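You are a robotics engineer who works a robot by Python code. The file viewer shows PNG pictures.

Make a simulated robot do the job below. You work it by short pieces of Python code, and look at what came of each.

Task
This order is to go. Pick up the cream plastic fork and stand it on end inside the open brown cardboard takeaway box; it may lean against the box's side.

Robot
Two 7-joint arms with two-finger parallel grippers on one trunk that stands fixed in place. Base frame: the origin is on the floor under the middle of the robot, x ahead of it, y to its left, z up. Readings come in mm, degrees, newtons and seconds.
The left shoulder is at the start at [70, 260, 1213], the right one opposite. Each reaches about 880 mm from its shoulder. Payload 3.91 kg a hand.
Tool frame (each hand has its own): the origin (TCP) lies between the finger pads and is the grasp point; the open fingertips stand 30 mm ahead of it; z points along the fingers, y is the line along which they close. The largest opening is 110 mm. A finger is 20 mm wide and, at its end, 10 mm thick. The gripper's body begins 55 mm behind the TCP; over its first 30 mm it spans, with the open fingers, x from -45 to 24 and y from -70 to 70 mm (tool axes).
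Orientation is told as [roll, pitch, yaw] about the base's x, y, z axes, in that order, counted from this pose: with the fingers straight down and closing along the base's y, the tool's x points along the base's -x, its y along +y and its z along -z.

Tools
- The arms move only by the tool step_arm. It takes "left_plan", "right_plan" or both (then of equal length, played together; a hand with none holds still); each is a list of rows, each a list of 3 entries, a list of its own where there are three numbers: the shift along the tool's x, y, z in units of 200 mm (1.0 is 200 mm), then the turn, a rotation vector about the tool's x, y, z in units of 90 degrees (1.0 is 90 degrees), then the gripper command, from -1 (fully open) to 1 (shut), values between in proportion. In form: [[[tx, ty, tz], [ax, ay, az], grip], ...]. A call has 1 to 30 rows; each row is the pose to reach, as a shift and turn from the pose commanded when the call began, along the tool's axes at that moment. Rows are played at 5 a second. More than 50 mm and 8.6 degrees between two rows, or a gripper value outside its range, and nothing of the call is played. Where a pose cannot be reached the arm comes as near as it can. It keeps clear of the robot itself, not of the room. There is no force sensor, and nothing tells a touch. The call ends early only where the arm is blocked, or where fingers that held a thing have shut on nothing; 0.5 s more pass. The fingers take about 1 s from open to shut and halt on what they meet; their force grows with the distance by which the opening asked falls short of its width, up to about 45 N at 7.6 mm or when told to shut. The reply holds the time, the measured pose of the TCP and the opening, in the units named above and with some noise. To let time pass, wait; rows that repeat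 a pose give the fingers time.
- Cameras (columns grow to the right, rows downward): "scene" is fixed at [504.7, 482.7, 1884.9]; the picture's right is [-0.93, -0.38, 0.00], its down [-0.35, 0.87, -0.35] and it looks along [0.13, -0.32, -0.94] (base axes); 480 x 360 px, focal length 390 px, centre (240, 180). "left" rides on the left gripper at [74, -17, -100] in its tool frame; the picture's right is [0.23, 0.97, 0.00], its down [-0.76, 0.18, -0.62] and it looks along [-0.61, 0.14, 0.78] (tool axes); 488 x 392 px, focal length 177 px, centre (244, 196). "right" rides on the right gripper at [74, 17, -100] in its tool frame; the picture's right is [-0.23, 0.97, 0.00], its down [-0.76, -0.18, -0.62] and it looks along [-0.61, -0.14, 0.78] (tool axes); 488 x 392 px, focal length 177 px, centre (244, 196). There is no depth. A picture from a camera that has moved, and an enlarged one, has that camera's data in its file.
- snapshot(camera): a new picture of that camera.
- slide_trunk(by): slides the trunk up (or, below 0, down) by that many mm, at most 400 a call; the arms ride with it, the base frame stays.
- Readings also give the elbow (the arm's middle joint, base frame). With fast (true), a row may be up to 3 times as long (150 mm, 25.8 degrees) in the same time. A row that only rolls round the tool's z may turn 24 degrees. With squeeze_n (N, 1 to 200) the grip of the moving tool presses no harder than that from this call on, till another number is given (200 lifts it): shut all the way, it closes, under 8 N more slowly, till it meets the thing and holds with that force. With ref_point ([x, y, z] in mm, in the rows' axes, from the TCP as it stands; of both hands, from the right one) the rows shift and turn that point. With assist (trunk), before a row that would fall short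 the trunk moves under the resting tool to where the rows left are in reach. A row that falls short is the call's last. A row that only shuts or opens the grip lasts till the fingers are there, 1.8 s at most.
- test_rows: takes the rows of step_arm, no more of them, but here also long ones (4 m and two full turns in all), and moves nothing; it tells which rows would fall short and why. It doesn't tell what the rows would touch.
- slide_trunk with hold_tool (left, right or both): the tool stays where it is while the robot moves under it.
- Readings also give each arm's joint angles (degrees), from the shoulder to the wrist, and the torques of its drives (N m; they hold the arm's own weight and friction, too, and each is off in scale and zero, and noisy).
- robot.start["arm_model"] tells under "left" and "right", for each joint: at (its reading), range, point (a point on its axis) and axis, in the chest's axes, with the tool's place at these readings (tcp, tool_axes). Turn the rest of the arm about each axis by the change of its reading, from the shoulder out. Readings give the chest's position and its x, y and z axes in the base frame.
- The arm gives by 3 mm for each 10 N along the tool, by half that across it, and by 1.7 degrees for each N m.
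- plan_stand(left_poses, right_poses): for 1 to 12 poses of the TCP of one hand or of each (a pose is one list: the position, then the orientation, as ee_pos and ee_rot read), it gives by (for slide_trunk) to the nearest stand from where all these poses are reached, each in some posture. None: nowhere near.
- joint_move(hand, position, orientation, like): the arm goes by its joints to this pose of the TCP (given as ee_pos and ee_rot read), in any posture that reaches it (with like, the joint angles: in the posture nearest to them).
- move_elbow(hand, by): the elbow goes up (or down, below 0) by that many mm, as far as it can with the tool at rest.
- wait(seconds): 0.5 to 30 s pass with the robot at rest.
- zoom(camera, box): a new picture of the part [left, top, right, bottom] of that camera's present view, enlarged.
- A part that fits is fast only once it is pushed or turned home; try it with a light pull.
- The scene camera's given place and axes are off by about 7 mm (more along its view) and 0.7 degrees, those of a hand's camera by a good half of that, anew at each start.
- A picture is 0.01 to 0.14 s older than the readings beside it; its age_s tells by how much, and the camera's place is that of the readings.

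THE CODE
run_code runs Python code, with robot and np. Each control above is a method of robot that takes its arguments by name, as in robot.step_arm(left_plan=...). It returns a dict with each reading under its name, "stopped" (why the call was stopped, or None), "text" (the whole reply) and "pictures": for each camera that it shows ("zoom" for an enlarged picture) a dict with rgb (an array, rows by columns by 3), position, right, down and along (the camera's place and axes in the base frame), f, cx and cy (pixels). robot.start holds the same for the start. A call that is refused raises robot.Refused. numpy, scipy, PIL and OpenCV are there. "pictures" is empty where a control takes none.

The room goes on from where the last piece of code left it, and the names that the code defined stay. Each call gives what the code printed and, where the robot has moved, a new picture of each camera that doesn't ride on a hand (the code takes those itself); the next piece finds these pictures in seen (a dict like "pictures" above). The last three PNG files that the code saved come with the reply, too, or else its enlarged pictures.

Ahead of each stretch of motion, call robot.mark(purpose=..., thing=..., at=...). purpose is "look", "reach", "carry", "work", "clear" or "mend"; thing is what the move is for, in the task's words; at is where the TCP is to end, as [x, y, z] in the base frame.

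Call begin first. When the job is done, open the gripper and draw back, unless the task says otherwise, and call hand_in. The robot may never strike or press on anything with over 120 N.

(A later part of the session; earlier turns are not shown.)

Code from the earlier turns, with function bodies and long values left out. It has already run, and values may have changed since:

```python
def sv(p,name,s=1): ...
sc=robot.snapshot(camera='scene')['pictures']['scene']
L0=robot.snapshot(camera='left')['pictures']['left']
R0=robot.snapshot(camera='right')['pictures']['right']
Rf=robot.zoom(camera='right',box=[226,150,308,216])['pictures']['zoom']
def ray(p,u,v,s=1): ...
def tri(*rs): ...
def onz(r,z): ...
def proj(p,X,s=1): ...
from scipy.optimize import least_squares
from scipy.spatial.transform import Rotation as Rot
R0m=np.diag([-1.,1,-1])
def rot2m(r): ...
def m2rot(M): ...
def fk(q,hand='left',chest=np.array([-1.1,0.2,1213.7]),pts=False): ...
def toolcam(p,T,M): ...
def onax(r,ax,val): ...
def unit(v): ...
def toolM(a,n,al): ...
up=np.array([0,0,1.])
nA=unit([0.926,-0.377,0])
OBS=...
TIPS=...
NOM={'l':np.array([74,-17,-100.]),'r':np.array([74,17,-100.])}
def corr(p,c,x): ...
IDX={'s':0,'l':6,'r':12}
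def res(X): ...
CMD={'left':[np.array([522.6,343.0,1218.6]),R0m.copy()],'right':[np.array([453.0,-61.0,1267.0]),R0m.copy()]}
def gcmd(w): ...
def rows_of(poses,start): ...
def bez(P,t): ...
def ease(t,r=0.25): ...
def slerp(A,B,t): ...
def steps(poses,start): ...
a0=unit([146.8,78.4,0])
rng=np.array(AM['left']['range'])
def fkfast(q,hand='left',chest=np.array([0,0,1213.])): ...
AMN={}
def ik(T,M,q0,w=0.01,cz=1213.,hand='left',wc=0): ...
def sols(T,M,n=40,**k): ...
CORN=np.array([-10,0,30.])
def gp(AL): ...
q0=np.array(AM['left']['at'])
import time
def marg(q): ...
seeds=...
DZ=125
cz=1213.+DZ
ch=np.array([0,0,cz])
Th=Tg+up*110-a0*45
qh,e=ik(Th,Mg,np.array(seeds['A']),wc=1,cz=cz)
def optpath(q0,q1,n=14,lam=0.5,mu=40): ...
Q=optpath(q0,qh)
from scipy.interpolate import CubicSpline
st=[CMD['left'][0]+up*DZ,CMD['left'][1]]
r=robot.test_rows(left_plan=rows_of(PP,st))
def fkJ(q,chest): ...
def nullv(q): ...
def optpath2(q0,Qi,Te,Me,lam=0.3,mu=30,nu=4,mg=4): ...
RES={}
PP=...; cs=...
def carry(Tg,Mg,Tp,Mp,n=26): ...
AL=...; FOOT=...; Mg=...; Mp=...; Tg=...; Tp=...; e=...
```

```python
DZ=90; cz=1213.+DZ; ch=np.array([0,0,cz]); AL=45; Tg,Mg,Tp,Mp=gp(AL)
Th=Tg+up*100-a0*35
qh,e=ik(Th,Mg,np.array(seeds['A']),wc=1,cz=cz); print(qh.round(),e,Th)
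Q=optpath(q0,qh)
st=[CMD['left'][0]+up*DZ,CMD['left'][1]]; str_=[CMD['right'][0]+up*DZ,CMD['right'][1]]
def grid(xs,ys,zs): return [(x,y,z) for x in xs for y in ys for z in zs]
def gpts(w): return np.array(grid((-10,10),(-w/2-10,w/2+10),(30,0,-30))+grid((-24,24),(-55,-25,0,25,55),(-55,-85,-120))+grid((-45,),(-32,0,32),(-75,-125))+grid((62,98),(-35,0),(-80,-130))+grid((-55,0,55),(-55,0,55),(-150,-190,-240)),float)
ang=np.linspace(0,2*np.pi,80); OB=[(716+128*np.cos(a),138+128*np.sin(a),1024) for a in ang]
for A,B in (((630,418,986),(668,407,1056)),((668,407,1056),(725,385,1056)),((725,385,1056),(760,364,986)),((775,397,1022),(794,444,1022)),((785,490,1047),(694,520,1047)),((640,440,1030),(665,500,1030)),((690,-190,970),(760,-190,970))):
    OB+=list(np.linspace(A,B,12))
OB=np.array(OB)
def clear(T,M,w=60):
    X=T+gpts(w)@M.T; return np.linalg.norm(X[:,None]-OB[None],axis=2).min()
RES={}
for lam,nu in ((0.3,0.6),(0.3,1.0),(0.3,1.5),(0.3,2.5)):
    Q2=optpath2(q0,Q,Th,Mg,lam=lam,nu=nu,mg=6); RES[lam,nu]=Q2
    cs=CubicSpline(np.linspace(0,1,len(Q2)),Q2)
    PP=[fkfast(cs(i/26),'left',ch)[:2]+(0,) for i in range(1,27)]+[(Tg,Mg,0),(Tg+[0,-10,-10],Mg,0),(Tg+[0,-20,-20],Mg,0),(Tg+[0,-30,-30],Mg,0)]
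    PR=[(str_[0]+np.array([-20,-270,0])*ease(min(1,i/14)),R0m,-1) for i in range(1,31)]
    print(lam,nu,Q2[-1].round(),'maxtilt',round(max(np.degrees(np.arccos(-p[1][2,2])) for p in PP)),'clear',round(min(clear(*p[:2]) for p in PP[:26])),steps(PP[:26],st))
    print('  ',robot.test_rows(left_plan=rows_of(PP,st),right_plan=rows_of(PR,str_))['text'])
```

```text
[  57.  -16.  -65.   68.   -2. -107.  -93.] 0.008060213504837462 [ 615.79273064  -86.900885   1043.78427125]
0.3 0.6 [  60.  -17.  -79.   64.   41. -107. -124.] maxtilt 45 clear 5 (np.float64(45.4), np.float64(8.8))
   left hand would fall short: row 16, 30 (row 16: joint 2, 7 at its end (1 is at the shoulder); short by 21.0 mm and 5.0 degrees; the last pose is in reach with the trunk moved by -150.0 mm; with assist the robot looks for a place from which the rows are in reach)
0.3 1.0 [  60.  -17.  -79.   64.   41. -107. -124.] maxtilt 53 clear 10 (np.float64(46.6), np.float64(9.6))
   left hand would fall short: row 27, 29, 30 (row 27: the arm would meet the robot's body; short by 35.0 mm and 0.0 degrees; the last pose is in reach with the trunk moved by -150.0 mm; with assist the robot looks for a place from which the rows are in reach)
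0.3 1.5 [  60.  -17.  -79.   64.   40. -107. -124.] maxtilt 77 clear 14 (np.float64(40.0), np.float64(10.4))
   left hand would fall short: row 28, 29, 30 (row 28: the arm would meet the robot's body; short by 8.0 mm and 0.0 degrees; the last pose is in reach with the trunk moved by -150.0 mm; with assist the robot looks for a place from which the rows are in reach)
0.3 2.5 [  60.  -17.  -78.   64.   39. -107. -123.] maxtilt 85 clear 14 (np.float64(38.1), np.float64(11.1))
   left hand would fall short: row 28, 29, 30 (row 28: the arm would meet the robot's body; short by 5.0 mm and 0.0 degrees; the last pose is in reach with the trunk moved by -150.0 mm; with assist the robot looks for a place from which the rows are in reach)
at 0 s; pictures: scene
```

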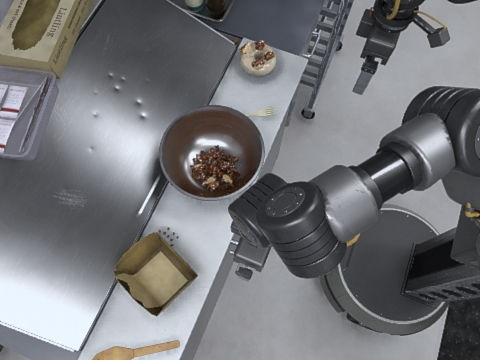

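```python
GP=gpts(60)
def clr(T,M):
    X=T+GP@M.T
    d1=np.hypot(np.maximum(0,np.hypot(X[:,0]-716,X[:,1]-138)-128),np.maximum(0,X[:,2]-1024)).min()
    d2=np.hypot(np.maximum(0,np.hypot(X[:,0]-718,X[:,1]-448)-85),np.maximum(0,X[:,2]-1056)).min()
    return min(d1,d2)
def optpath3(q0,Qi,Te,Me,lam=0.3,mu=30,nu=4,mg=4,we=0.5):
    n=len(Qi)-1
    def r(x):
        Q=np.vstack([q0,x.reshape(-1,7)]); F=[fkfast(q,'left',ch) for q in Q]
        T=np.array([f[0] for f in F]); M=np.array([f[1].ravel() for f in F]); D=np.diff(Q,axis=0)
        nn=[nullv((a+b)/2)@(b-a) for a,b in zip(Q,Q[1:])]
        cc=[max(0,60-clr(f[0],f[1])) for f in F[1:]]
        return np.r_[np.hstack([D,lam*np.diff(T,axis=0),mu*np.diff(M,axis=0),nu*np.array(nn)[:,None],np.array(cc)[:,None]]).ravel(),3*(T[-1]-Te),400*(M[-1]-Me.ravel()),we*(Q[-1]-qh)]
    S=np.zeros((21*n+19,7*n))
    for i in range(n): S[21*i:21*i+21,max(0,7*(i-1)):7*(i+1)]=1
    S[21*n:,-7:]=1
    lo=np.tile(rng[:,0]+mg,n);hi=np.tile(rng[:,1]-mg,n)
    s=least_squares(r,np.clip(Qi[1:].ravel(),lo+.01,hi-.01),bounds=(lo,hi),jac_sparsity=S,max_nfev=80)
    return np.vstack([q0,s.x.reshape(-1,7)])
RES={}
for DZ in (0,60):
  cz=1213.+DZ; ch=np.array([0,0,cz]); Th=Tg+up*70-a0*30
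  qh,e=ik(Th,Mg,np.array(seeds['A']),wc=1,cz=cz); Q=optpath(q0,qh)
  st=[CMD['left'][0]+up*DZ,CMD['left'][1]]; str_=[CMD['right'][0]+up*DZ,CMD['right'][1]]
  for nu,we in ((1.5,0.3),(2.5,0.6)):
    Q2=optpath3(q0,Q,Th,Mg,nu=nu,mg=6,we=we); RES[DZ,nu]=Q2
    cs=CubicSpline(np.linspace(0,1,len(Q2)),Q2)
    PP=[fkfast(cs(i/26),'left',ch)[:2]+(0,) for i in range(1,27)]+[(Tg,Mg,0),(Tg+[0,-10,-10],Mg,0),(Tg+[0,-20,-20],Mg,0),(Tg+[0,-30,-30],Mg,0)]
    PR=[(str_[0]+np.array([-20,-270,0])*ease(min(1,i/14)),R0m,-1) for i in range(1,31)]
    Ts=np.array([st[0]]+[p[0] for p in PP[:26]])
    print(DZ,nu,Q2[-1].round(),'len',np.linalg.norm(np.diff(Ts,axis=0),axis=1).sum().round(),'maxtilt',round(max(np.degrees(np.arccos(-p[1][2,2])) for p in PP)),'clear',round(min(clear(*p[:2]) for p in PP[:26])),steps(PP[:26],st))
    print('  ',robot.test_rows(left_plan=rows_of(PP,st),right_plan=rows_of(PR,str_))['text'][:200])
```

```text
0 1.5 [  62.  -16.  -65.   70.   13. -109. -108.] len 847.0 maxtilt 88 clear 54 (np.float64(43.1), np.float64(11.3))
   left hand would fall short: row 30 (row 30: the arm would meet the robot's body; short by 6.0 mm and 0.0 degrees; another posture of the arm reaches the last pose; with assist the robot looks for a pl
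0 2.5 [  62.  -16.  -64.   70.    9. -109. -105.] len 848.0 maxtilt 96 clear 53 (np.float64(45.8), np.float64(12.5))
   every row is in reach
60 1.5 [  60.  -17.  -76.   64.   34. -107. -120.] len 830.0 maxtilt 81 clear 53 (np.float64(41.0), np.float64(10.7))
   left hand would fall short: row 28, 30 (row 28: the arm would meet the robot's body; short by 5.0 mm and 0.0 degrees; the last pose is in reach with the trunk moved by -100.0 mm; with assist the robot
60 2.5 [  58.  -15.  -70.   67.   14. -106. -105.] len 828.0 maxtilt 93 clear 54 (np.float64(43.5), np.float64(12.0))
   left hand would fall short: row 30 (row 30: the arm would meet the robot's body; short by 15.0 mm and 0.0 degrees; the last pose is in reach with the trunk moved by -100.0 mm; with assist the robot lo
at 0 s; pictures: scene
```

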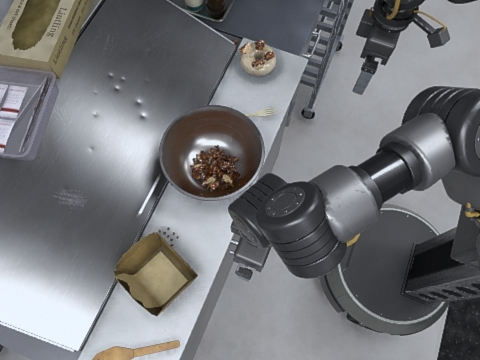

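```python
DZ=0; cz=1213.; ch=np.array([0,0,cz]); st=CMD['left']; str_=CMD['right']
Q2=RES[0,2.5]; cs=CubicSpline(np.linspace(0,1,len(Q2)),Q2)
u=np.linspace(0,1,201); F=[fkfast(cs(x),'left',ch) for x in u]
dr=np.array([np.degrees(Rot.from_matrix(a[1].T@b[1]).magnitude()) for a,b in zip(F,F[1:])]); dp=np.array([np.linalg.norm(a[0]-b[0]) for a,b in zip(F,F[1:])])
print(dr.sum(),dp.sum())
cum=np.r_[0,np.cumsum(np.hypot(dr/8.6,dp/50))]; cum/=cum[-1]
N=30; P1=[]
for i in range(1,N+1):
    x=np.interp(ease(i/N,0.12),cum,u); T,M,P=fkfast(cs(x),'left',ch)
    M=Rot.from_matrix(M).as_matrix()
    P1.append((T,M,gcmd(110-(110-48)*min(1,i/15))))
    print(i,cs(x).round(),T.round(),M[:,2].round(2),P[3].round(),P[4].round(),P[5].round(),round(clear(T,M)))
P1r=[(str_[0]+np.array([-20,-270,0])*ease(min(1,i/16)),R0m,-1) for i in range(1,31)]
print(steps(P1,st))
print(robot.test_rows(left_plan=rows_of(P1,st),right_plan=rows_of(P1r,str_))['text'])
print(robot.test_rows(left_plan=rows_of(P1[:27]+[P1[-1],(Tg,Mg,0),(Tg+[0,-15,-15],Mg,0)],st),right_plan=rows_of(P1r,str_))['text'])
```

```text
268.54161597204904 849.7557525107154
1 [ 135.  -17.  114.   89.   83.   41. -155.] [ 527.  344. 1218.] [ 0.02 -0.   -1.  ] [ 342.  174. 1464.] [ 475.  366. 1465.] [ 523.  345. 1408.] 187
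2 [ 134.  -17.  113.   89.   81.   37. -155.] [ 541.  348. 1217.] [ 0.09 -0.01 -1.  ] [ 343.  175. 1462.] [ 475.  368. 1464.] [ 523.  350. 1406.] 176
3 [ 134.  -17.  113.   90.   78.   30. -156.] [ 564.  355. 1215.] [ 0.21 -0.01 -0.98] [ 346.  176. 1460.] [ 475.  372. 1459.] [ 524.  357. 1401.] 159
4 [ 132.  -17.  112.   91.   74.   20. -156.] [ 596.  365. 1213.] [ 0.36 -0.01 -0.93] [ 352.  177. 1453.] [ 477.  374. 1449.] [ 527.  366. 1390.] 142
5 [ 130.  -17.  112.   91.   70.    9. -156.] [ 630.  375. 1211.] [ 0.52  0.01 -0.86] [ 359.  177. 1444.] [ 483.  376. 1434.] [ 532.  373. 1374.] 127
6 [ 128.  -17.  113.   92.   65.   -3. -156.] [ 663.  385. 1210.] [ 0.66  0.03 -0.75] [ 368.  177. 1432.] [ 490.  376. 1415.] [ 538.  379. 1354.] 123
7 [ 125.  -17.  113.   92.   60.  -15. -155.] [ 695.  393. 1210.] [ 0.78  0.05 -0.63] [ 379.  177. 1417.] [ 501.  375. 1391.] [ 547.  384. 1329.] 130
8 [ 122.  -17.  114.   91.   54.  -28. -154.] [ 724.  401. 1211.] [ 0.88  0.06 -0.47] [ 391.  177. 1398.] [ 514.  373. 1364.] [ 557.  389. 1302.] 125
9 [ 118.  -17.  115.   91.   47.  -41. -154.] [ 747.  403. 1213.] [ 0.95  0.05 -0.31] [ 402.  176. 1377.] [ 526.  370. 1334.] [ 567.  394. 1272.] 94
10 [ 115.  -17.  116.   90.   40.  -53. -155.] [ 763.  396. 1216.] [ 0.99 -0.   -0.15] [ 411.  176. 1357.] [ 536.  367. 1305.] [ 575.  397. 1244.] 75
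11 [ 112.  -17.  115.   89.   36.  -63. -158.] [ 770.  386. 1219.] [ 1.   -0.08 -0.02] [ 419.  176. 1337.] [ 544.  366. 1281.] [ 581.  401. 1223.] 65
12 [ 107.  -17.  110.   86.   36.  -73. -161.] [ 774.  374. 1226.] [ 0.98 -0.19  0.08] [ 427.  177. 1312.] [ 553.  369. 1267.] [ 588.  410. 1211.] 59
13 [ 101.  -17.  101.   83.   38.  -82. -162.] [ 774.  358. 1230.] [ 0.94 -0.32  0.11] [ 434.  179. 1280.] [ 563.  374. 1261.] [ 596.  420. 1208.] 57
14 [  95.  -17.   90.   80.   38.  -90. -161.] [ 772.  338. 1226.] [ 0.88 -0.46  0.08] [ 439.  179. 1245.] [ 572.  372. 1257.] [ 604.  426. 1211.] 62
15 [  89.  -17.   78.   78.   37.  -97. -158.] [ 768.  316. 1218.] [ 0.82 -0.57 -0.01] [ 441.  178. 1212.] [ 580.  362. 1254.] [ 612.  424. 1220.] 67
16 [  84.  -17.   66.   77.   35. -101. -155.] [ 763.  290. 1211.] [ 0.76 -0.64 -0.13] [ 439.  177. 1185.] [ 586.  344. 1256.] [ 619.  411. 1236.] 74
17 [  79.  -17.   55.   76.   33. -104. -151.] [ 758.  261. 1204.] [ 0.69 -0.67 -0.27] [ 436.  174. 1162.] [ 590.  320. 1260.] [ 626.  388. 1255.] 87
18 [  75.  -17.   44.   76.   31. -106. -147.] [ 752.  230. 1196.] [ 0.63 -0.66 -0.4 ] [ 432.  170. 1142.] [ 592.  290. 1264.] [ 632.  356. 1273.] 104
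19 [  72.  -17.   33.   77.   28. -108. -143.] [ 746.  196. 1188.] [ 0.58 -0.62 -0.53] [ 427.  165. 1125.] [ 592.  254. 1265.] [ 636.  314. 1289.] 126
20 [  69.  -17.   22.   77.   26. -109. -139.] [ 738.  160. 1179.] [ 0.54 -0.55 -0.64] [ 421.  160. 1109.] [ 589.  215. 1264.] [ 636.  265. 1300.] 145
21 [  67.  -17.   11.   78.   24. -109. -135.] [ 730.  122. 1168.] [ 0.51 -0.46 -0.72] [ 416.  155. 1096.] [ 583.  172. 1259.] [ 632.  210. 1306.] 141
22 [  65.  -17.    0.   78.   21. -109. -131.] [ 720.   83. 1157.] [ 0.5  -0.36 -0.79] [ 411.  151. 1086.] [ 574.  129. 1253.] [ 625.  152. 1306.] 111
23 [  64.  -16.  -11.   77.   19. -109. -126.] [ 708.   45. 1146.] [ 0.5  -0.25 -0.83] [ 407.  148. 1080.] [ 562.   87. 1244.] [ 612.   93. 1303.] 84
24 [  63.  -16.  -21.   77.   17. -109. -122.] [ 694.    8. 1134.] [ 0.52 -0.14 -0.84] [ 404.  144. 1077.] [ 548.   44. 1233.] [ 595.   35. 1294.] 64
25 [  63.  -16.  -32.   76.   15. -109. -118.] [ 677.  -29. 1116.] [ 0.54 -0.03 -0.84] [ 401.  138. 1074.] [ 530.    3. 1216.] [ 574.  -22. 1275.] 54
26 [  63.  -17.  -42.   74.   13. -109. -113.] [ 658.  -61. 1090.] [ 0.57  0.07 -0.82] [ 397.  131. 1071.] [ 511.  -34. 1191.] [ 550.  -74. 1246.] 53
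27 [  62.  -17.  -52.   73.   11. -109. -110.] [ 642.  -82. 1060.] [ 0.6   0.17 -0.78] [ 393.  126. 1066.] [ 494.  -62. 1161.] [ 527. -114. 1208.] 62
28 [  62.  -17.  -59.   71.   10. -109. -107.] [ 633.  -89. 1033.] [ 0.63  0.24 -0.74] [ 391.  126. 1061.] [ 484.  -75. 1135.] [ 514. -135. 1174.] 68
29 [  62.  -16.  -63.   71.    9. -109. -106.] [ 629.  -88. 1017.] [ 0.64  0.29 -0.72] [ 390.  128. 1057.] [ 480.  -79. 1118.] [ 508. -143. 1153.] 71
30 [  62.  -16.  -64.   70.    9. -109. -105.] [ 628.  -87. 1011.] [ 0.64  0.3  -0.71] [ 390.  129. 1056.] [ 479.  -80. 1112.] [ 506. -145. 1145.] 72
(np.float64(45.1), np.float64(11.5))
every row is in reach
every row is in reach
at 0 s; pictures: scene
```

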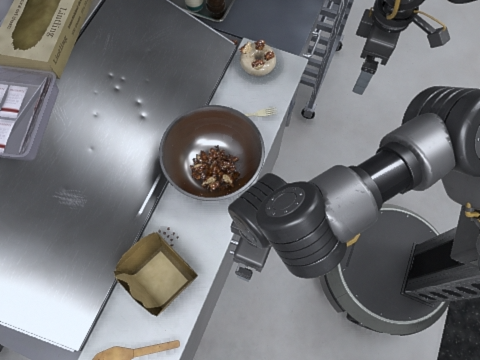

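```python
cr=np.r_[0,np.cumsum(np.maximum(dr/8.6,dp/50))]
xs=np.interp(ease(22.5/30,0.12),cum,u); cs_=np.interp(xs,u,cr)
PA=[]
for i in range(1,31):
    x=np.interp(ease(i/30,0.1)*cs_,cr,u); T,M,P=fkfast(cs(x),'left',ch)
    PA.append((T,Rot.from_matrix(M).as_matrix(),gcmd(110-(110-48)*min(1,i/15))))
print(steps(PA,st))
def show(r):
    for k in ('stopped','time','left_ee_pos','left_ee_rot','left_width','left_joint angles','left_joint torques','left_elbow','right_ee_pos','chest position'): print(k,r.get(k))
def go(PL,PR=None,**k):
    a={'left_plan':rows_of(PL,CMD['left'])}
    if PR: a['right_plan']=rows_of(PR,CMD['right'])
    r=robot.step_arm(**a,**k)
    if r['stopped'] is None:
        CMD['left']=[PL[-1][0].copy(),PL[-1][1].copy()]
        if PR: CMD['right']=[PR[-1][0].copy(),PR[-1][1].copy()]
    else: print(r['text'])
    show(r); print('cmd',PL[-1][0].round(1),m2rot(PL[-1][1]).round(1)); return r
tt=robot.test_rows(left_plan=rows_of(PA,st),right_plan=rows_of(P1r,str_))['text']; print(tt)
if 'every row' in tt and steps(PA,st)[1]<8.6:
    robot.mark(purpose='reach',thing='cream plastic fork',at=Tg.round().tolist())
    rA=go(PA,P1r)
    print(rA['text']); print(rA['pictures'].keys())
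    LA=robot.snapshot(camera='left')['pictures']['left']; sv(LA,'a.png',2)
```

```text
(np.float64(34.7), np.float64(8.0))
every row is in reach
stopped None
time 6.5
left_ee_pos [715.4, 62.7, 1150.4]
left_ee_rot [35.6, 3.5, -126.5]
left_width 47.8
left_joint angles [64.0, -16.8, -4.5, 77.5, 18.3, -108.9, -127.1]
left_joint torques [25.46, -4.64, -1.46, 5.19, -0.19, 0.45, -0.32]
left_elbow [406.9, 149.8, 1083.6]
right_ee_pos [431.9, -331.9, 1267.3]
chest position [-1.1, -0.1, 1213.8]
cmd [ 714.1   64.3 1151.4] [  35.8    3.6 -126.6]
time: 6.5
left_ee_pos: [715.4, 62.7, 1150.4]
left_ee_rot: [35.6, 3.5, -126.5]
left_width: 47.8
left_joint angles: [64.0, -16.8, -4.5, 77.5, 18.3, -108.9, -127.1]
left_joint torques: [25.46, -4.64, -1.46, 5.19, -0.19, 0.45, -0.32]
left_elbow: [406.9, 149.8, 1083.6]
right_ee_pos: [431.9, -331.9, 1267.3]
right_ee_rot: [0.1, -0.1, 0.1]
right_width: 109.9
right_joint angles: [157.6, 34.8, -132.6, 106.5, -81.8, 49.9, 144.5]
right_joint torques: [14.15, -6.88, 5.98, -5.41, -0.22, 0.03, 0.19]
right_elbow: [209.2, -458.2, 1502.7]
left joints allow a turn about the tool's z of: [70.0, -90.0]
right joints allow a turn about the tool's z of: [20.0, -320.0]
trunk travel left (down, up): [-723.0, 217.0]
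chest position: [-1.1, -0.1, 1213.8]
chest axes: [[1.0, 0.0, -0.0001], [0.0, 1.0, 0.0002], [0.0001, -0.0002, 1.0]]
dict_keys([])
at 7 s; pictures: scene, a.png
```

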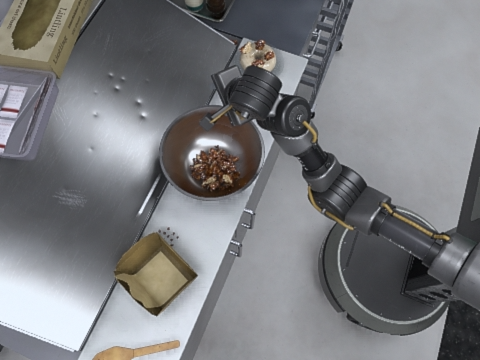

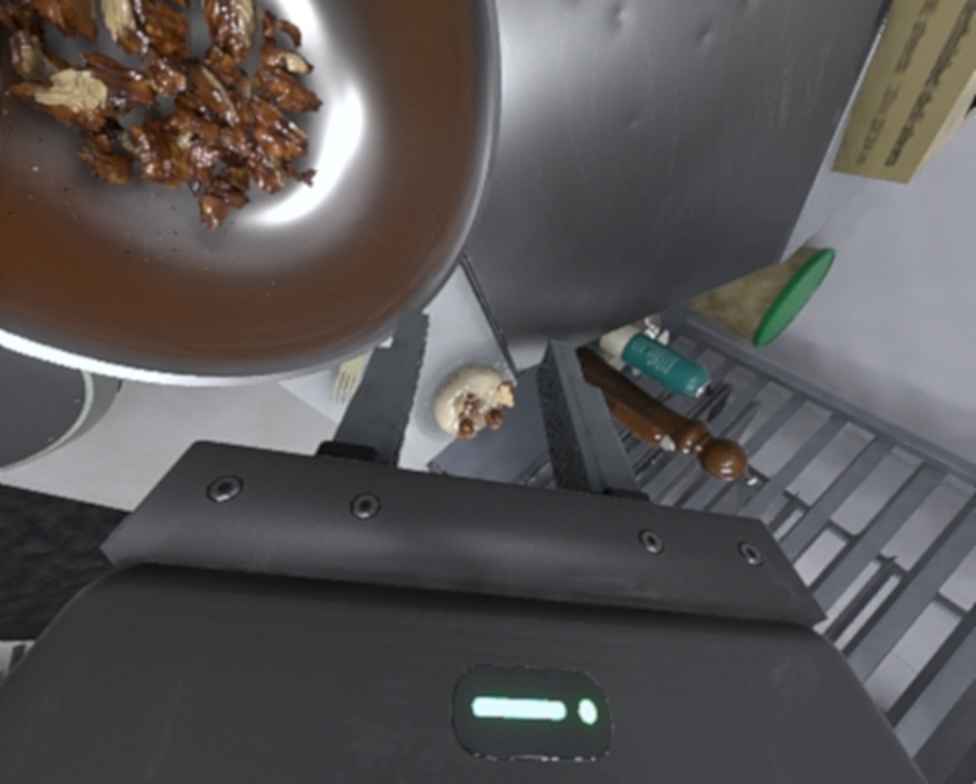

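```python
def zoomat(cam,p,X,w):
    c=proj(p,X); H,W=p['rgb'].shape[:2]; h=w*H/W
    l=np.clip(c[0]-w/2,0,W-w); t=np.clip(c[1]-h/2,0,H-h)
    return robot.zoom(camera=cam,box=[float(l),float(t),float(l+w),float(t+h)])['pictures']['zoom']
LAz=zoomat('left',LA,[635,-75,925],82)
R1=robot.snapshot(camera='right')['pictures']['right']; R1z=zoomat('right',R1,[690,-45,918],82)
Tpre=Tg+up*38-a0*12
# rest of the approach, ending at Tpre
uu=np.linspace(xs,1,60); FF=[fkfast(cs(x),'left',ch)[:2] for x in uu]
FF=[(T,Rot.from_matrix(M).as_matrix()) for T,M in FF]
Te,Me=FF[-1]
FF+=[(Te+(Tpre-Te)*t,slerp(Me,Mg,t)) for t in np.linspace(0,1,8)[1:]]
def resample(FF,n,r=0.2):
    d=[np.hypot(np.degrees(Rot.from_matrix(a[1].T@b[1]).magnitude())/8.6,np.linalg.norm(a[0]-b[0])/50) for a,b in zip(FF,FF[1:])]
    c=np.r_[0,np.cumsum(d)]; out=[]
    for i in range(1,n+1):
        x=np.interp(ease(i/n,r)*c[-1],c,np.arange(len(FF))); k=min(int(x),len(FF)-2); t=x-k
        out.append((FF[k][0]*(1-t)+FF[k+1][0]*t,slerp(FF[k][1],FF[k+1][1],t)))
    return out
PB=[(T,M,gcmd(48)) for T,M in resample(FF,12)]
print(steps(PB,CMD['left']),[round(clear(T,M,48)) for T,M,_ in PB])
tt=robot.test_rows(left_plan=rows_of(PB+[(Tg,Mg,0)],CMD['left']))['text']; print(tt)
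if 'every row' in tt:
    rB=go(PB)
    LB=robot.snapshot(camera='left')['pictures']['left']
    LBz=zoomat('left',LB,[690,-45,918],230)
    sv(LAz,'a.png',2); sv(R1z,'b.png',2); sv(LBz,'c.png',2)
```

```text
(np.float64(29.3), np.float64(6.0)) [95, 85, 72, 62, 57, 56, 59, 65, 72, 76, 78, 80]
every row is in reach
stopped None
time 9.4
left_ee_pos [636.2, -78.6, 981.3]
left_ee_rot [0.3, 45.2, -151.7]
left_width 47.8
left_joint angles [60.0, -15.3, -64.4, 67.3, 5.6, -106.3, -101.5]
left_joint torques [21.51, -6.66, 4.36, 4.68, 0.58, 0.19, -0.23]
left_elbow [389.1, 130.1, 1046.1]
right_ee_pos [431.8, -332.0, 1267.3]
chest position [-1.2, -0.3, 1213.8]
cmd [636.1 -76.1 981.8] [   0.    45.  -151.9]
at 9 s; pictures: scene, a.png, b.png, c.png
```

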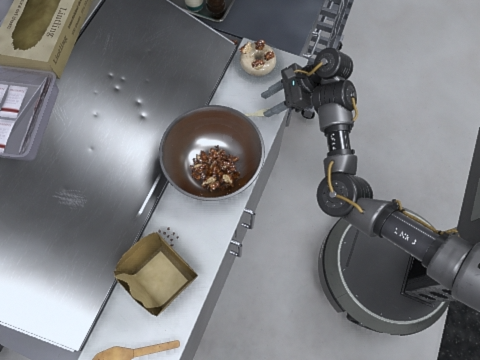

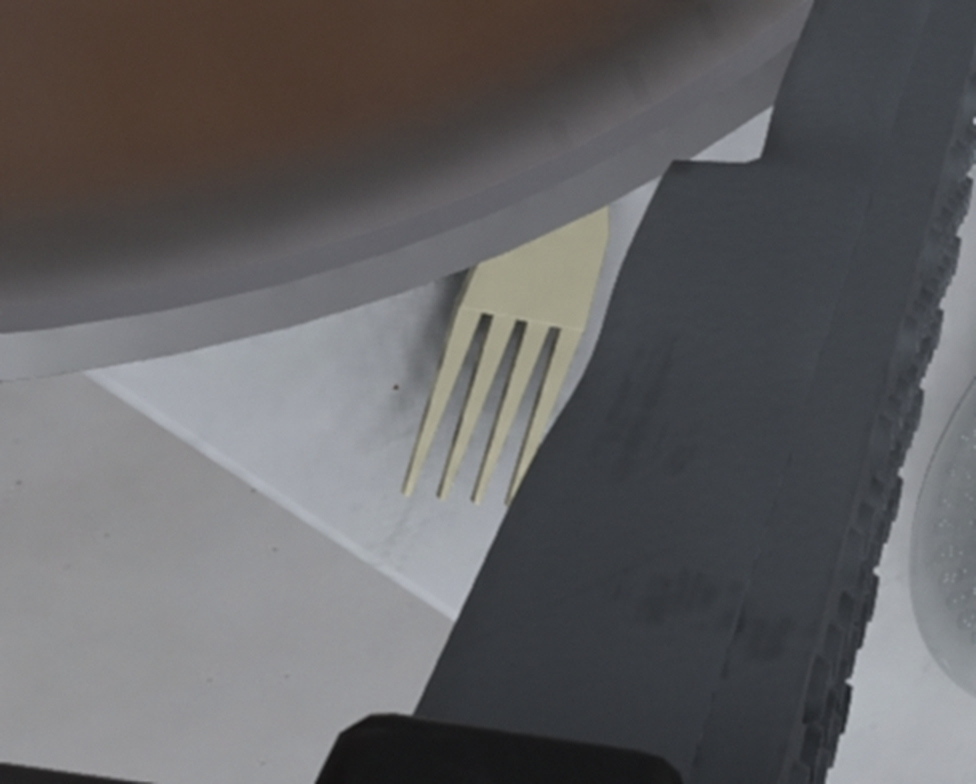

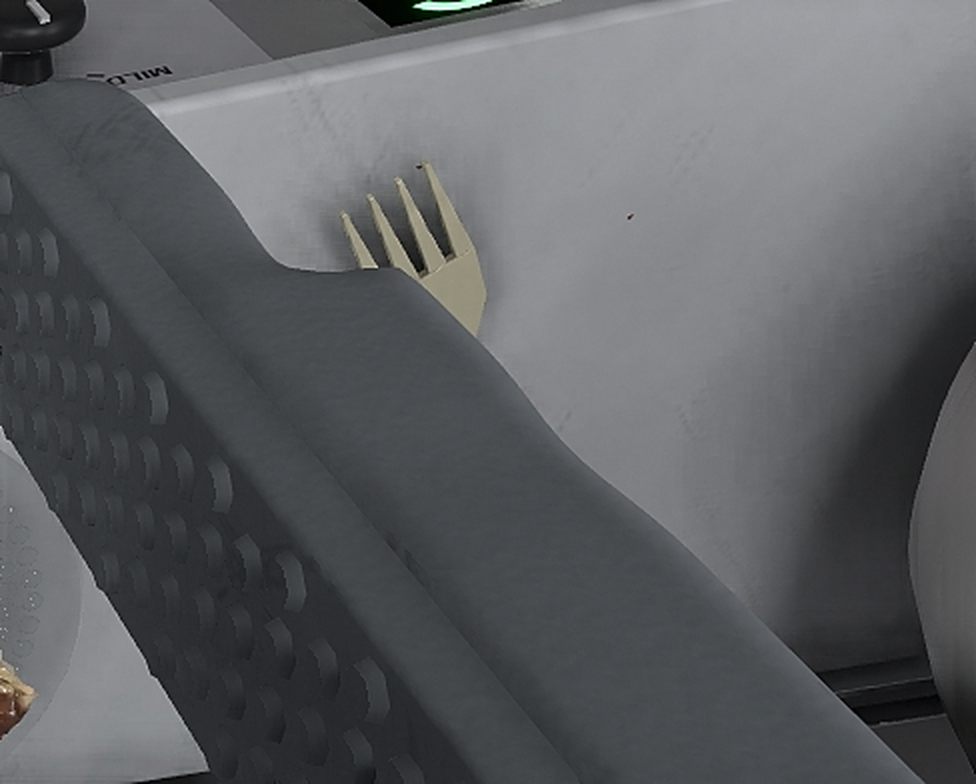

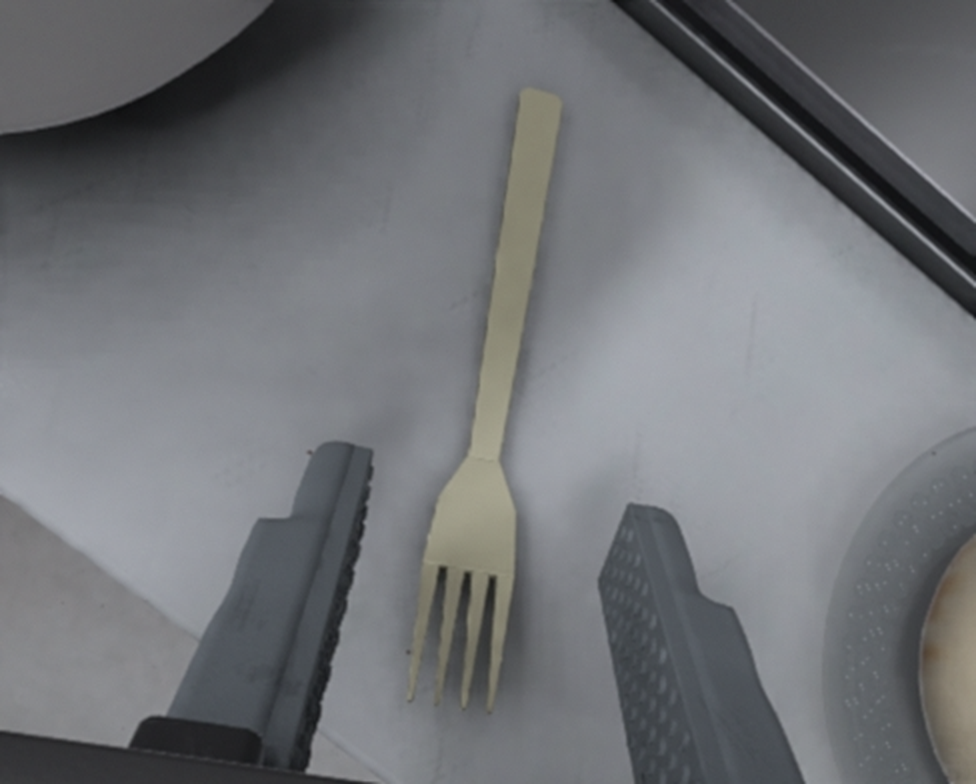

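```python
zS=zoomat('scene',sc,[645,-65,945],60); sv(zS,'a.png',2)
R2z=zoomat('right',R1,[645,-65,945],82); sv(R2z,'b.png',2)
LBz2=zoomat('left',LB,[652,-68,935],110); sv(LBz2,'c.png',2)
```

```text
at 9 s; pictures: a.png, b.png, c.png
```

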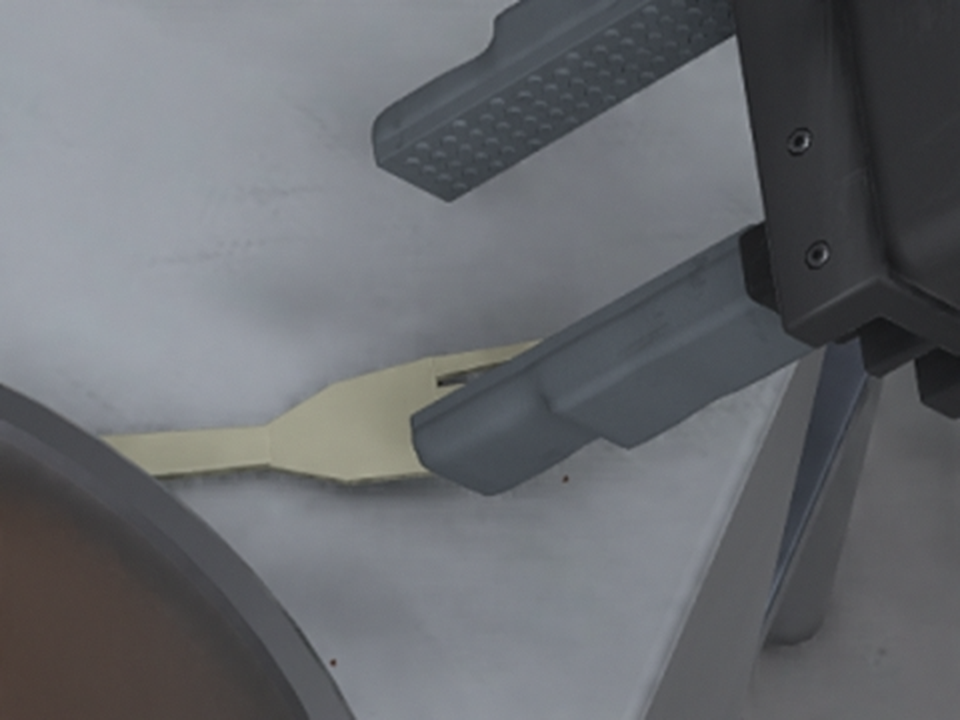

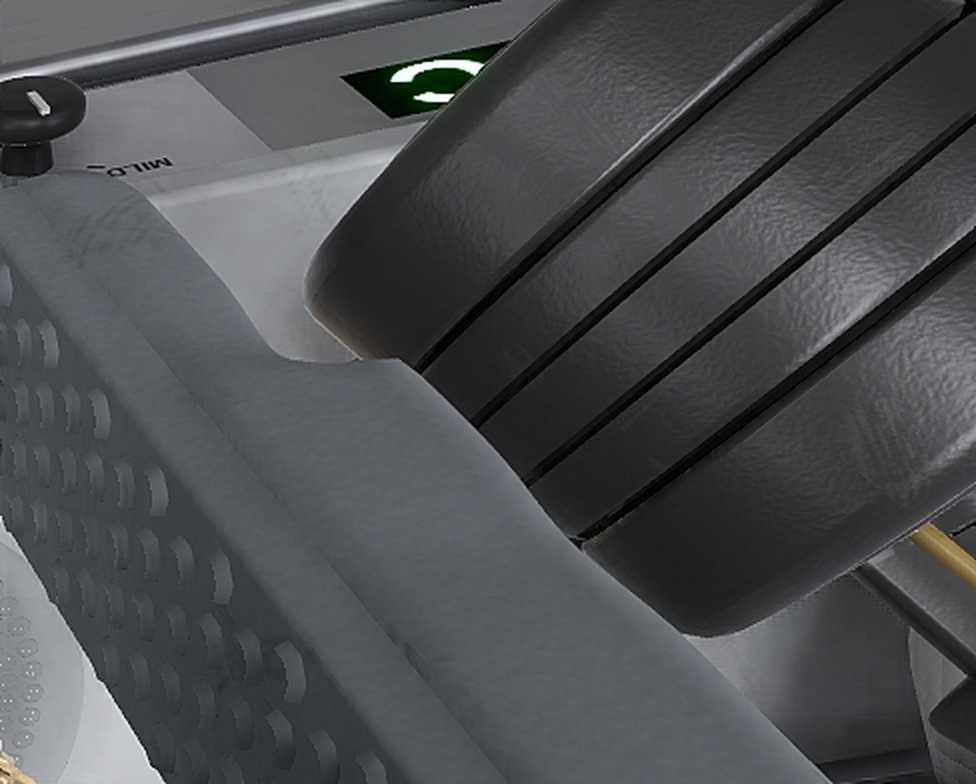

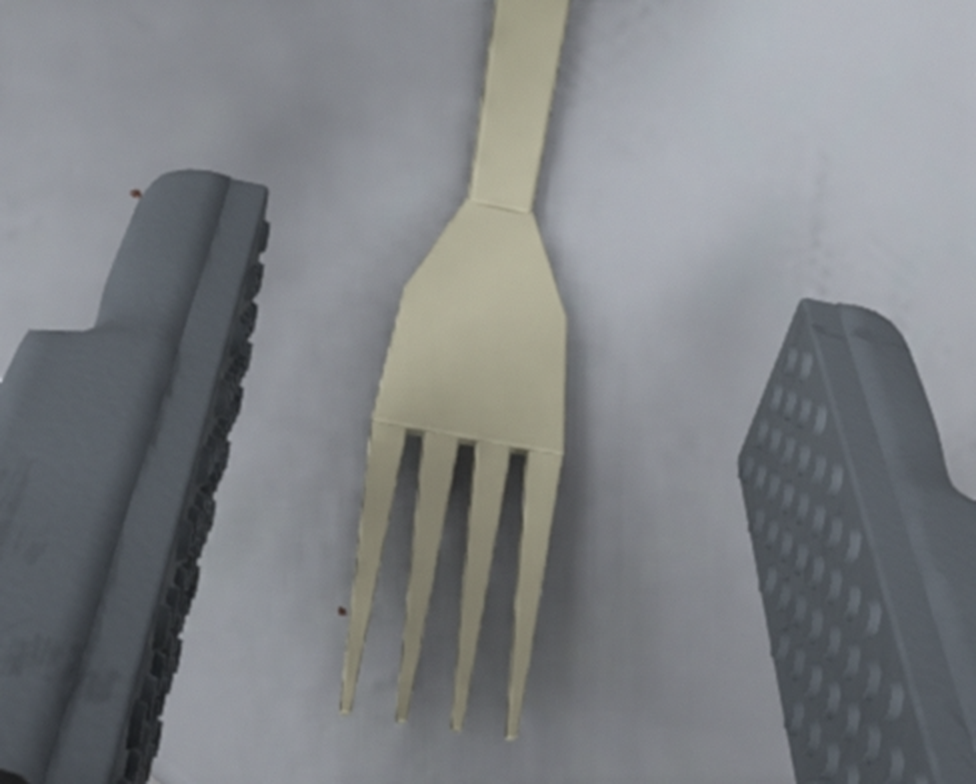

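```python
O2={n:[({'s':'s','l':'l0','r':'r0'}[c],p,u,v) for c,p,u,v in o] for n,o in OBS.items()}
O2['crumb1']+=[('lA',LAz,396,387),('r1',R1z,420,167),('lB',LBz2,341,611),('s',zS,566,479)]
O2['crumb2']+=[('r1',R1z,630,216),('lB',LBz2,136,194),('s',zS,333,662)]
O2['t1']+=[('r1',R1z,343,213),('lB',LBz2,511,739)]
O2['t4']+=[('lA',LAz,406,496),('r1',R1z,426,164),('lB',LBz2,345,712)]
O2['neckA']+=[('lB',LBz2,531,211),('s',zS,269,425)]
O2['neckB']+=[('lB',LBz2,471,200),('s',zS,272,465)]
O2['rootA']+=[('lA',LAz,584,331),('lB',LBz2,563,454),('s',zS,433,357)]
O2['rootB']+=[('lA',LAz,461,309),('lB',LBz2,373,420),('r1',R1z,474,247)]
O2['endA']=[('lB',LBz,563,96),('r0',Rf,661,590)]
O2['endB']=[('lB',LBz,522,87),('r0',Rf,697,566)]
VIEWS=['l0','lA','lB','r0','r1']
TB=np.array(rB['left_ee_pos']); MB=rot2m(rB['left_ee_rot'])
def camR(p): return np.column_stack([p['right'],p['down'],p['along']])
CT={'l':R0m.T@camR(L0),'r':R0m.T@camR(R0)}
def toolof(p,c):
    M=Rot.from_matrix(camR(p)@CT[c].T).as_matrix(); return p['position']-M@NOM[c],M
def corr2(p,x,y=None):
    C=camR(p); q=corr(p,None,np.r_[C@x[:3],C@x[3:6]])
    return q if y is None else corr(q,None,y)
names=list(O2); nb=18+6*len(VIEWS)
X0=np.concatenate([np.zeros(nb)]+[tri(*[ray(p,u,v,2) for c,p,u,v in O2[n]])[0] for n in names])
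TIPS['l']=TIPS['l'][:4]+[(LBz2,269,184,(10,-24,30)),(LBz2,803,295,(10,24,30)),(LBz2,737,464,(-10,24,30))]
def res(X):
    r=[]
    for c,i in IDX.items():
        k=1 if c=='s' else .55
        r+=list(X[i:i+3]/(np.array([4,4,7])*k))+list(X[i+3:i+6]/(0.45*k))
    V={v:X[18+6*i:24+6*i] for i,v in enumerate(VIEWS)}
    for v in V.values(): r+=list(v[:3]/1.0)+list(v[3:]/0.12)
    for j,n in enumerate(names):
        P=X[nb+3*j:nb+3+3*j]
        for c,p,u,v in O2[n]:
            r+=list((proj(corr2(p,X[IDX[c[0]]:IDX[c[0]]+6],V.get(c)),P,2)-[u,v])/2.5)
    for c in 'lr':
        for p,u,v,Pt in TIPS[c]:
            T,M=toolof(p,c)
            r+=list((proj(corr2(p,X[IDX[c]:IDX[c]+6]),T+M@np.array(Pt),2)-[u,v])/5)
    T,M=toolof(LBz2,'l'); y=V['lB']; Ry=Rot.from_rotvec(np.radians(y[3:])).as_matrix()
    for u,v,Pt in [(375,164,(10,24,30)),(449,203,(-10,24,30)),(410,416,(10,-24,30))]:
        P=LBz2['position']+y[:3]+Ry@M@(np.array(Pt)-NOM['l'])
        r+=list((proj(corr2(zS,X[:6]),P,2)-[u,v])/3)
    return np.array(r)
f=least_squares(res,X0,max_nfev=8)
print(f.x[:nb].reshape(-1,6).round(2), np.sqrt((f.fun**2).mean()), f.fun[-28:].round(1))
PT={n:f.x[nb+3*j:nb+3+3*j] for j,n in enumerate(names)}
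for n in names: print(n,PT[n].round(1))
CX={c:f.x[i:i+6] for c,i in IDX.items()}
y=f.x[30:36]; T,M=toolof(LBz2,'l'); Ry=Rot.from_rotvec(np.radians(y[3:])).as_matrix()
TBt=LBz2['position']+y[:3]-Ry@M@NOM['l']; MBt=Ry@M
print('tool',T.round(1),TBt.round(1),m2rot(MBt).round(2),'corner',(TBt+MBt@CORN).round(1))
```

```text
[[ 0.11 -0.12 -1.27  0.1   0.1  -0.37]
 [-0.01 -3.69  3.13 -0.11  0.19  0.2 ]
 [-3.7  -0.92 -1.79 -0.24 -0.04 -0.02]
 [-0.28  0.09 -0.23  0.1   0.01 -0.03]
 [-0.13 -0.03 -0.01 -0.    0.01 -0.  ]
 [-0.44 -0.74  0.03 -0.05  0.02  0.01]
 [ 0.58  0.36 -0.12 -0.   -0.04  0.  ]
 [ 0.27  0.32  0.3   0.05 -0.05 -0.  ]] 0.41694847579315486 [ 0.3  0.4  0.1  0.4  0.6 -1.3 -0.6  0.6  1.  -0.5 -0.6 -1.  -0.8 -0.2 -0.5 -0.3  0.1  0.9 -0.3 -0.6 -0.2 -0.3  0.3  0.9  1.1  0.7 -0.2 -1.4]
crumb1 [627.6 -69.8 914. ]
crumb2 [652.1 -20.1 913.6]
t1 [626.7 -92.9 929. ]
t4 [618.  -76.6 928.9]
neckA [679.8 -58.  916.7]
neckB [676.5 -51.3 916.2]
rootA [657.  -78.7 922.4]
rootB [646.5 -59.1 922.8]
cB [726.4 347.6 913.5]
cD [737.5 358.6 914. ]
cC [776.1 349.9 914.3]
rimN [630.4 418.8 985.7]
rimR [761.1 365.7 986. ]
rimF [805.5 479.2 987.6]
botN [646.  425.9 911.1]
flapA1 [ 794.9  445.  1021.7]
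flapA2 [ 776.   398.5 1022.2]
flapB [ 725.8  386.  1054.6]
pap1 [ 785.3  491.4 1044.5]
pap2 [ 694.3  521.5 1046.9]
endA [769.7 -11.1 920.4]
endB [766.6  -0.2 916.7]
tool [636.4 -75.4 980.7] [636.  -76.2 980.7] [   0.3    45.25 -151.7 ] corner [648.6 -69.6 952.5]
at 9 s; pictures: none, as the robot has not moved
```

```python
a1=unit([145.85,79.1,0]); neck1=np.array([678.15,-54.65,913.6])
Gt=neck1-19*a1+up*1.0
d=Gt-(TBt+MBt@CORN); print(d)
T0,M0=CMD['left']; Tg2=T0+d
PC=[(T0+d*ease(i/6,0.3),M0,gcmd(48-12*min(1,i/5))) for i in range(1,7)]
robot.mark(purpose='reach',thing='cream plastic fork',at=Tg2.round().tolist())
rC=go(PC)
LC=robot.snapshot(camera='left')['pictures']['left']
LCz=zoomat('left',LC,[660,-64,918],120); sv(LCz,'a.png',2)
LCw=zoomat('left',LC,[690,-48,918],270)
zS2=zoomat('scene',sc,[645,-65,945],60); sv(zS2,'b.png',2)
```

```text
[ 12.84584075   5.90261457 -37.91212635]
stopped None
time 10.9
left_ee_pos [649.8, -70.6, 944.0]
left_ee_rot [0.2, 45.2, -151.7]
left_width 35.8
left_joint angles [58.2, -14.7, -65.5, 62.8, 5.2, -100.7, -99.9]
left_joint torques [21.74, -6.48, 4.09, 5.16, 0.58, 0.18, -0.23]
left_elbow [382.5, 136.4, 1033.6]
right_ee_pos [432.0, -332.0, 1267.2]
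chest position [-1.1, -0.2, 1213.8]
cmd [648.9 -70.2 943.9] [   0.    45.  -151.9]
at 11 s; pictures: scene, a.png, b.png
```

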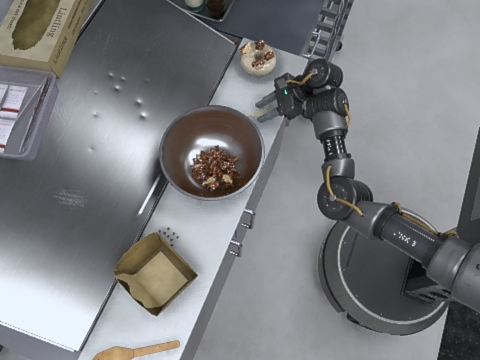

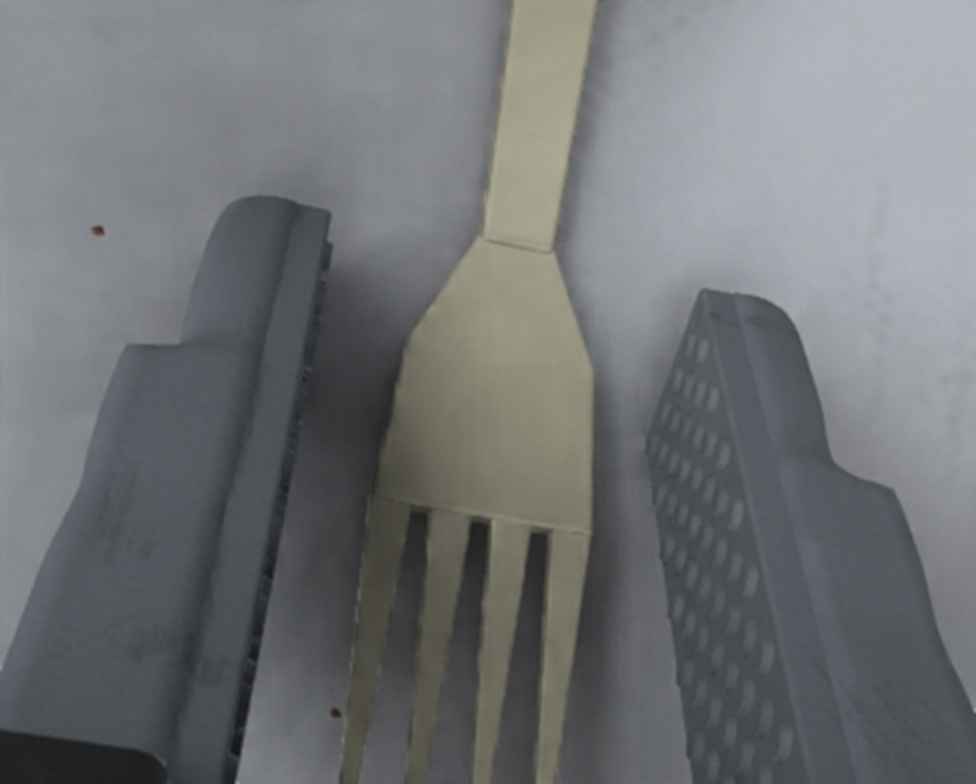

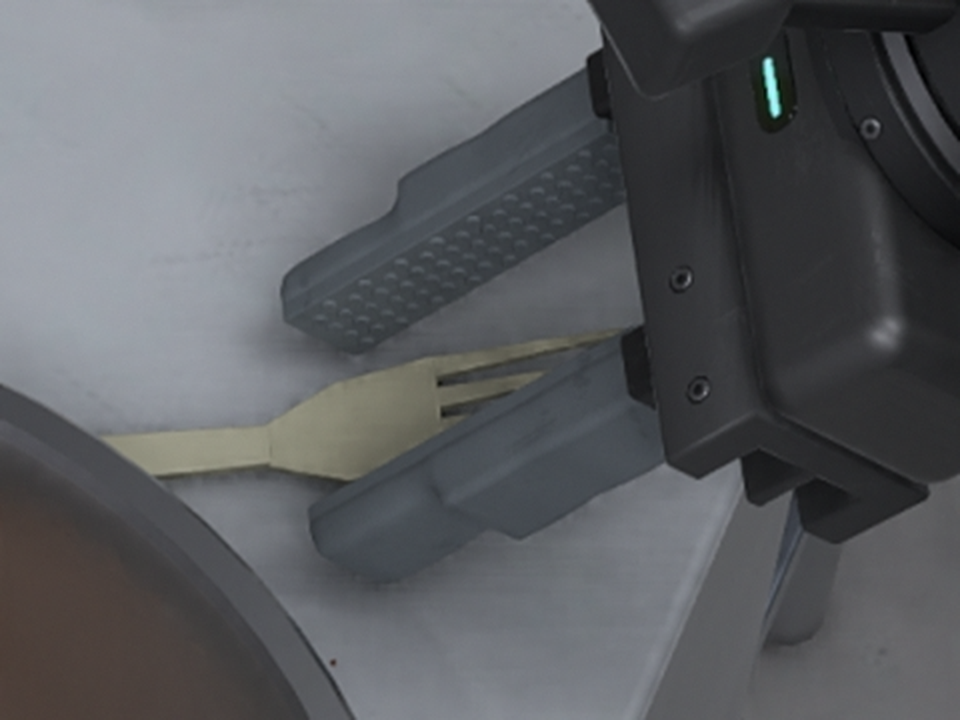

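```python
print('corner',tri(ray(corr2(LCz,CX['l']),645,447,2),ray(corr2(zS2,CX['s']),356,356,2)))
T0,M0=CMD['left']
rD=go([(T0,M0,1)],squeeze_n=12)
LD=robot.snapshot(camera='left')['pictures']['left']
BOXF=None
c=proj(LC,[690,-48,918]); print(c)
LDw=zoomat('left',LC,[690,-48,918],270); sv(LDw,'a.png',2)
zS3=zoomat('scene',sc,[645,-65,945],60); sv(zS3,'b.png',2)
```

```text
corner (array([670.9, -79.9, 911.6]), [0.4, 0.4])
stopped None
time 12.5
left_ee_pos [650.3, -70.4, 943.3]
left_ee_rot [0.2, 45.3, -151.9]
left_width 21.4
left_joint angles [58.2, -14.8, -65.6, 62.7, 5.1, -100.7, -99.8]
left_joint torques [22.06, -7.51, 4.2, 4.88, 0.64, 0.18, -0.21]
left_elbow [383.0, 133.6, 1034.6]
right_ee_pos [431.8, -331.9, 1267.3]
chest position [-1.2, -0.1, 1213.8]
cmd [648.9 -70.2 943.9] [   0.    45.  -151.9]
[247.97438512 143.47056646]
at 13 s; pictures: scene, a.png, b.png
```

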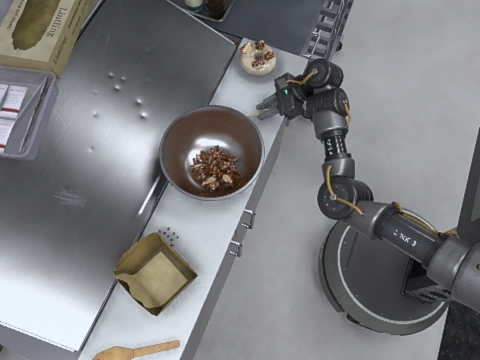

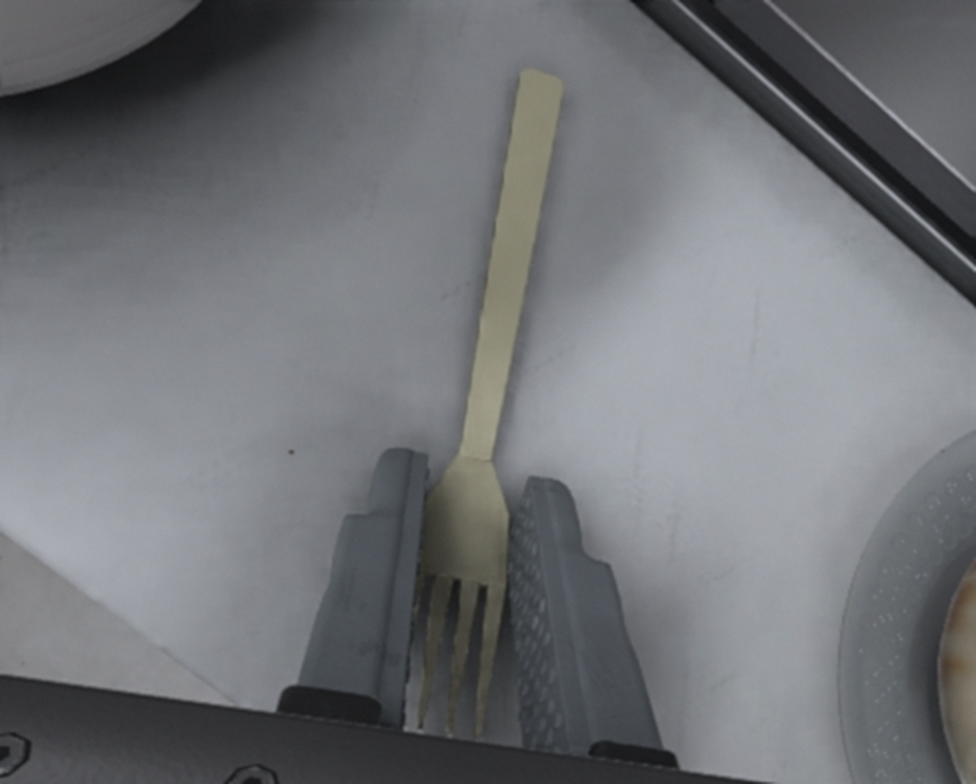

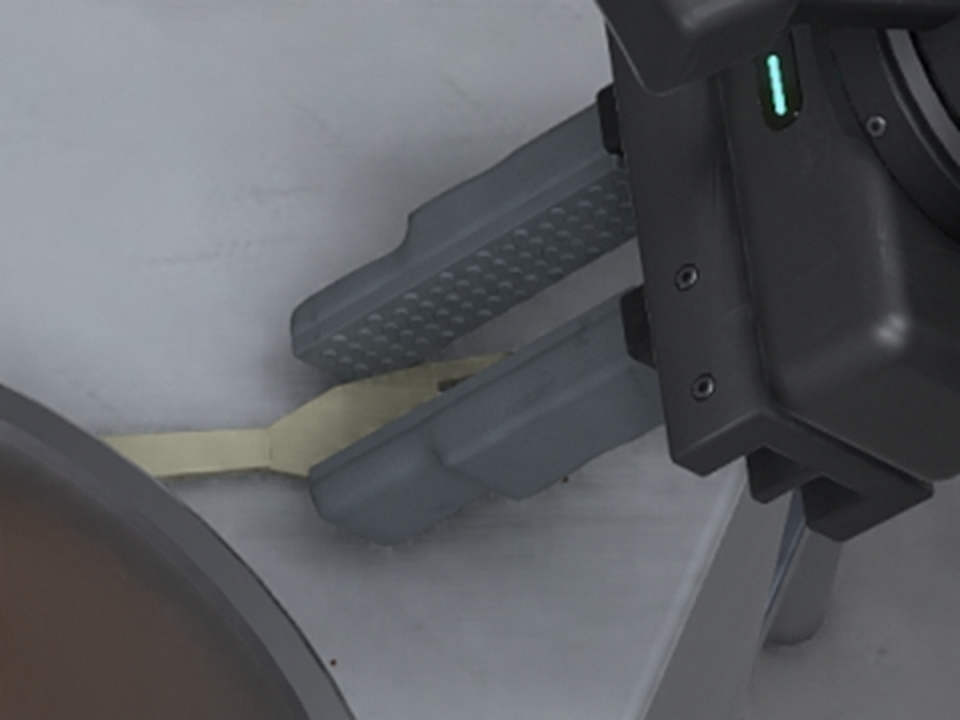

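```python
Tgr,Mgr=CMD['left'][0].copy(),CMD['left'][1].copy()
robot.mark(purpose='carry',thing='cream plastic fork',at=Tp.round().tolist())
rE=robot.slide_trunk(by=110); show(rE)
CMD['left'][0]=CMD['left'][0]+up*110; CMD['right'][0]=CMD['right'][0]+up*110
LEw=zoomat('left',LC,[690,-48,918],270); sv(LEw,'a.png',2)
zS4=zoomat('scene',sc,[700,-40,1030],90); sv(zS4,'b.png',2)
```

```text
stopped None
time 14.4
left_ee_pos [650.1, -70.7, 1051.8]
left_ee_rot [-0.2, 45.2, -152.0]
left_width 21.4
left_joint angles [58.3, -15.0, -66.6, 62.3, 9.2, -100.6, -103.1]
left_joint torques [22.18, -6.78, 4.14, 5.39, 0.69, 0.06, -0.28]
left_elbow [381.8, 132.8, 1144.2]
right_ee_pos [433.3, -332.5, 1375.4]
chest position [1.0, -0.7, 1322.7]
at 14 s; pictures: scene, a.png, b.png
```

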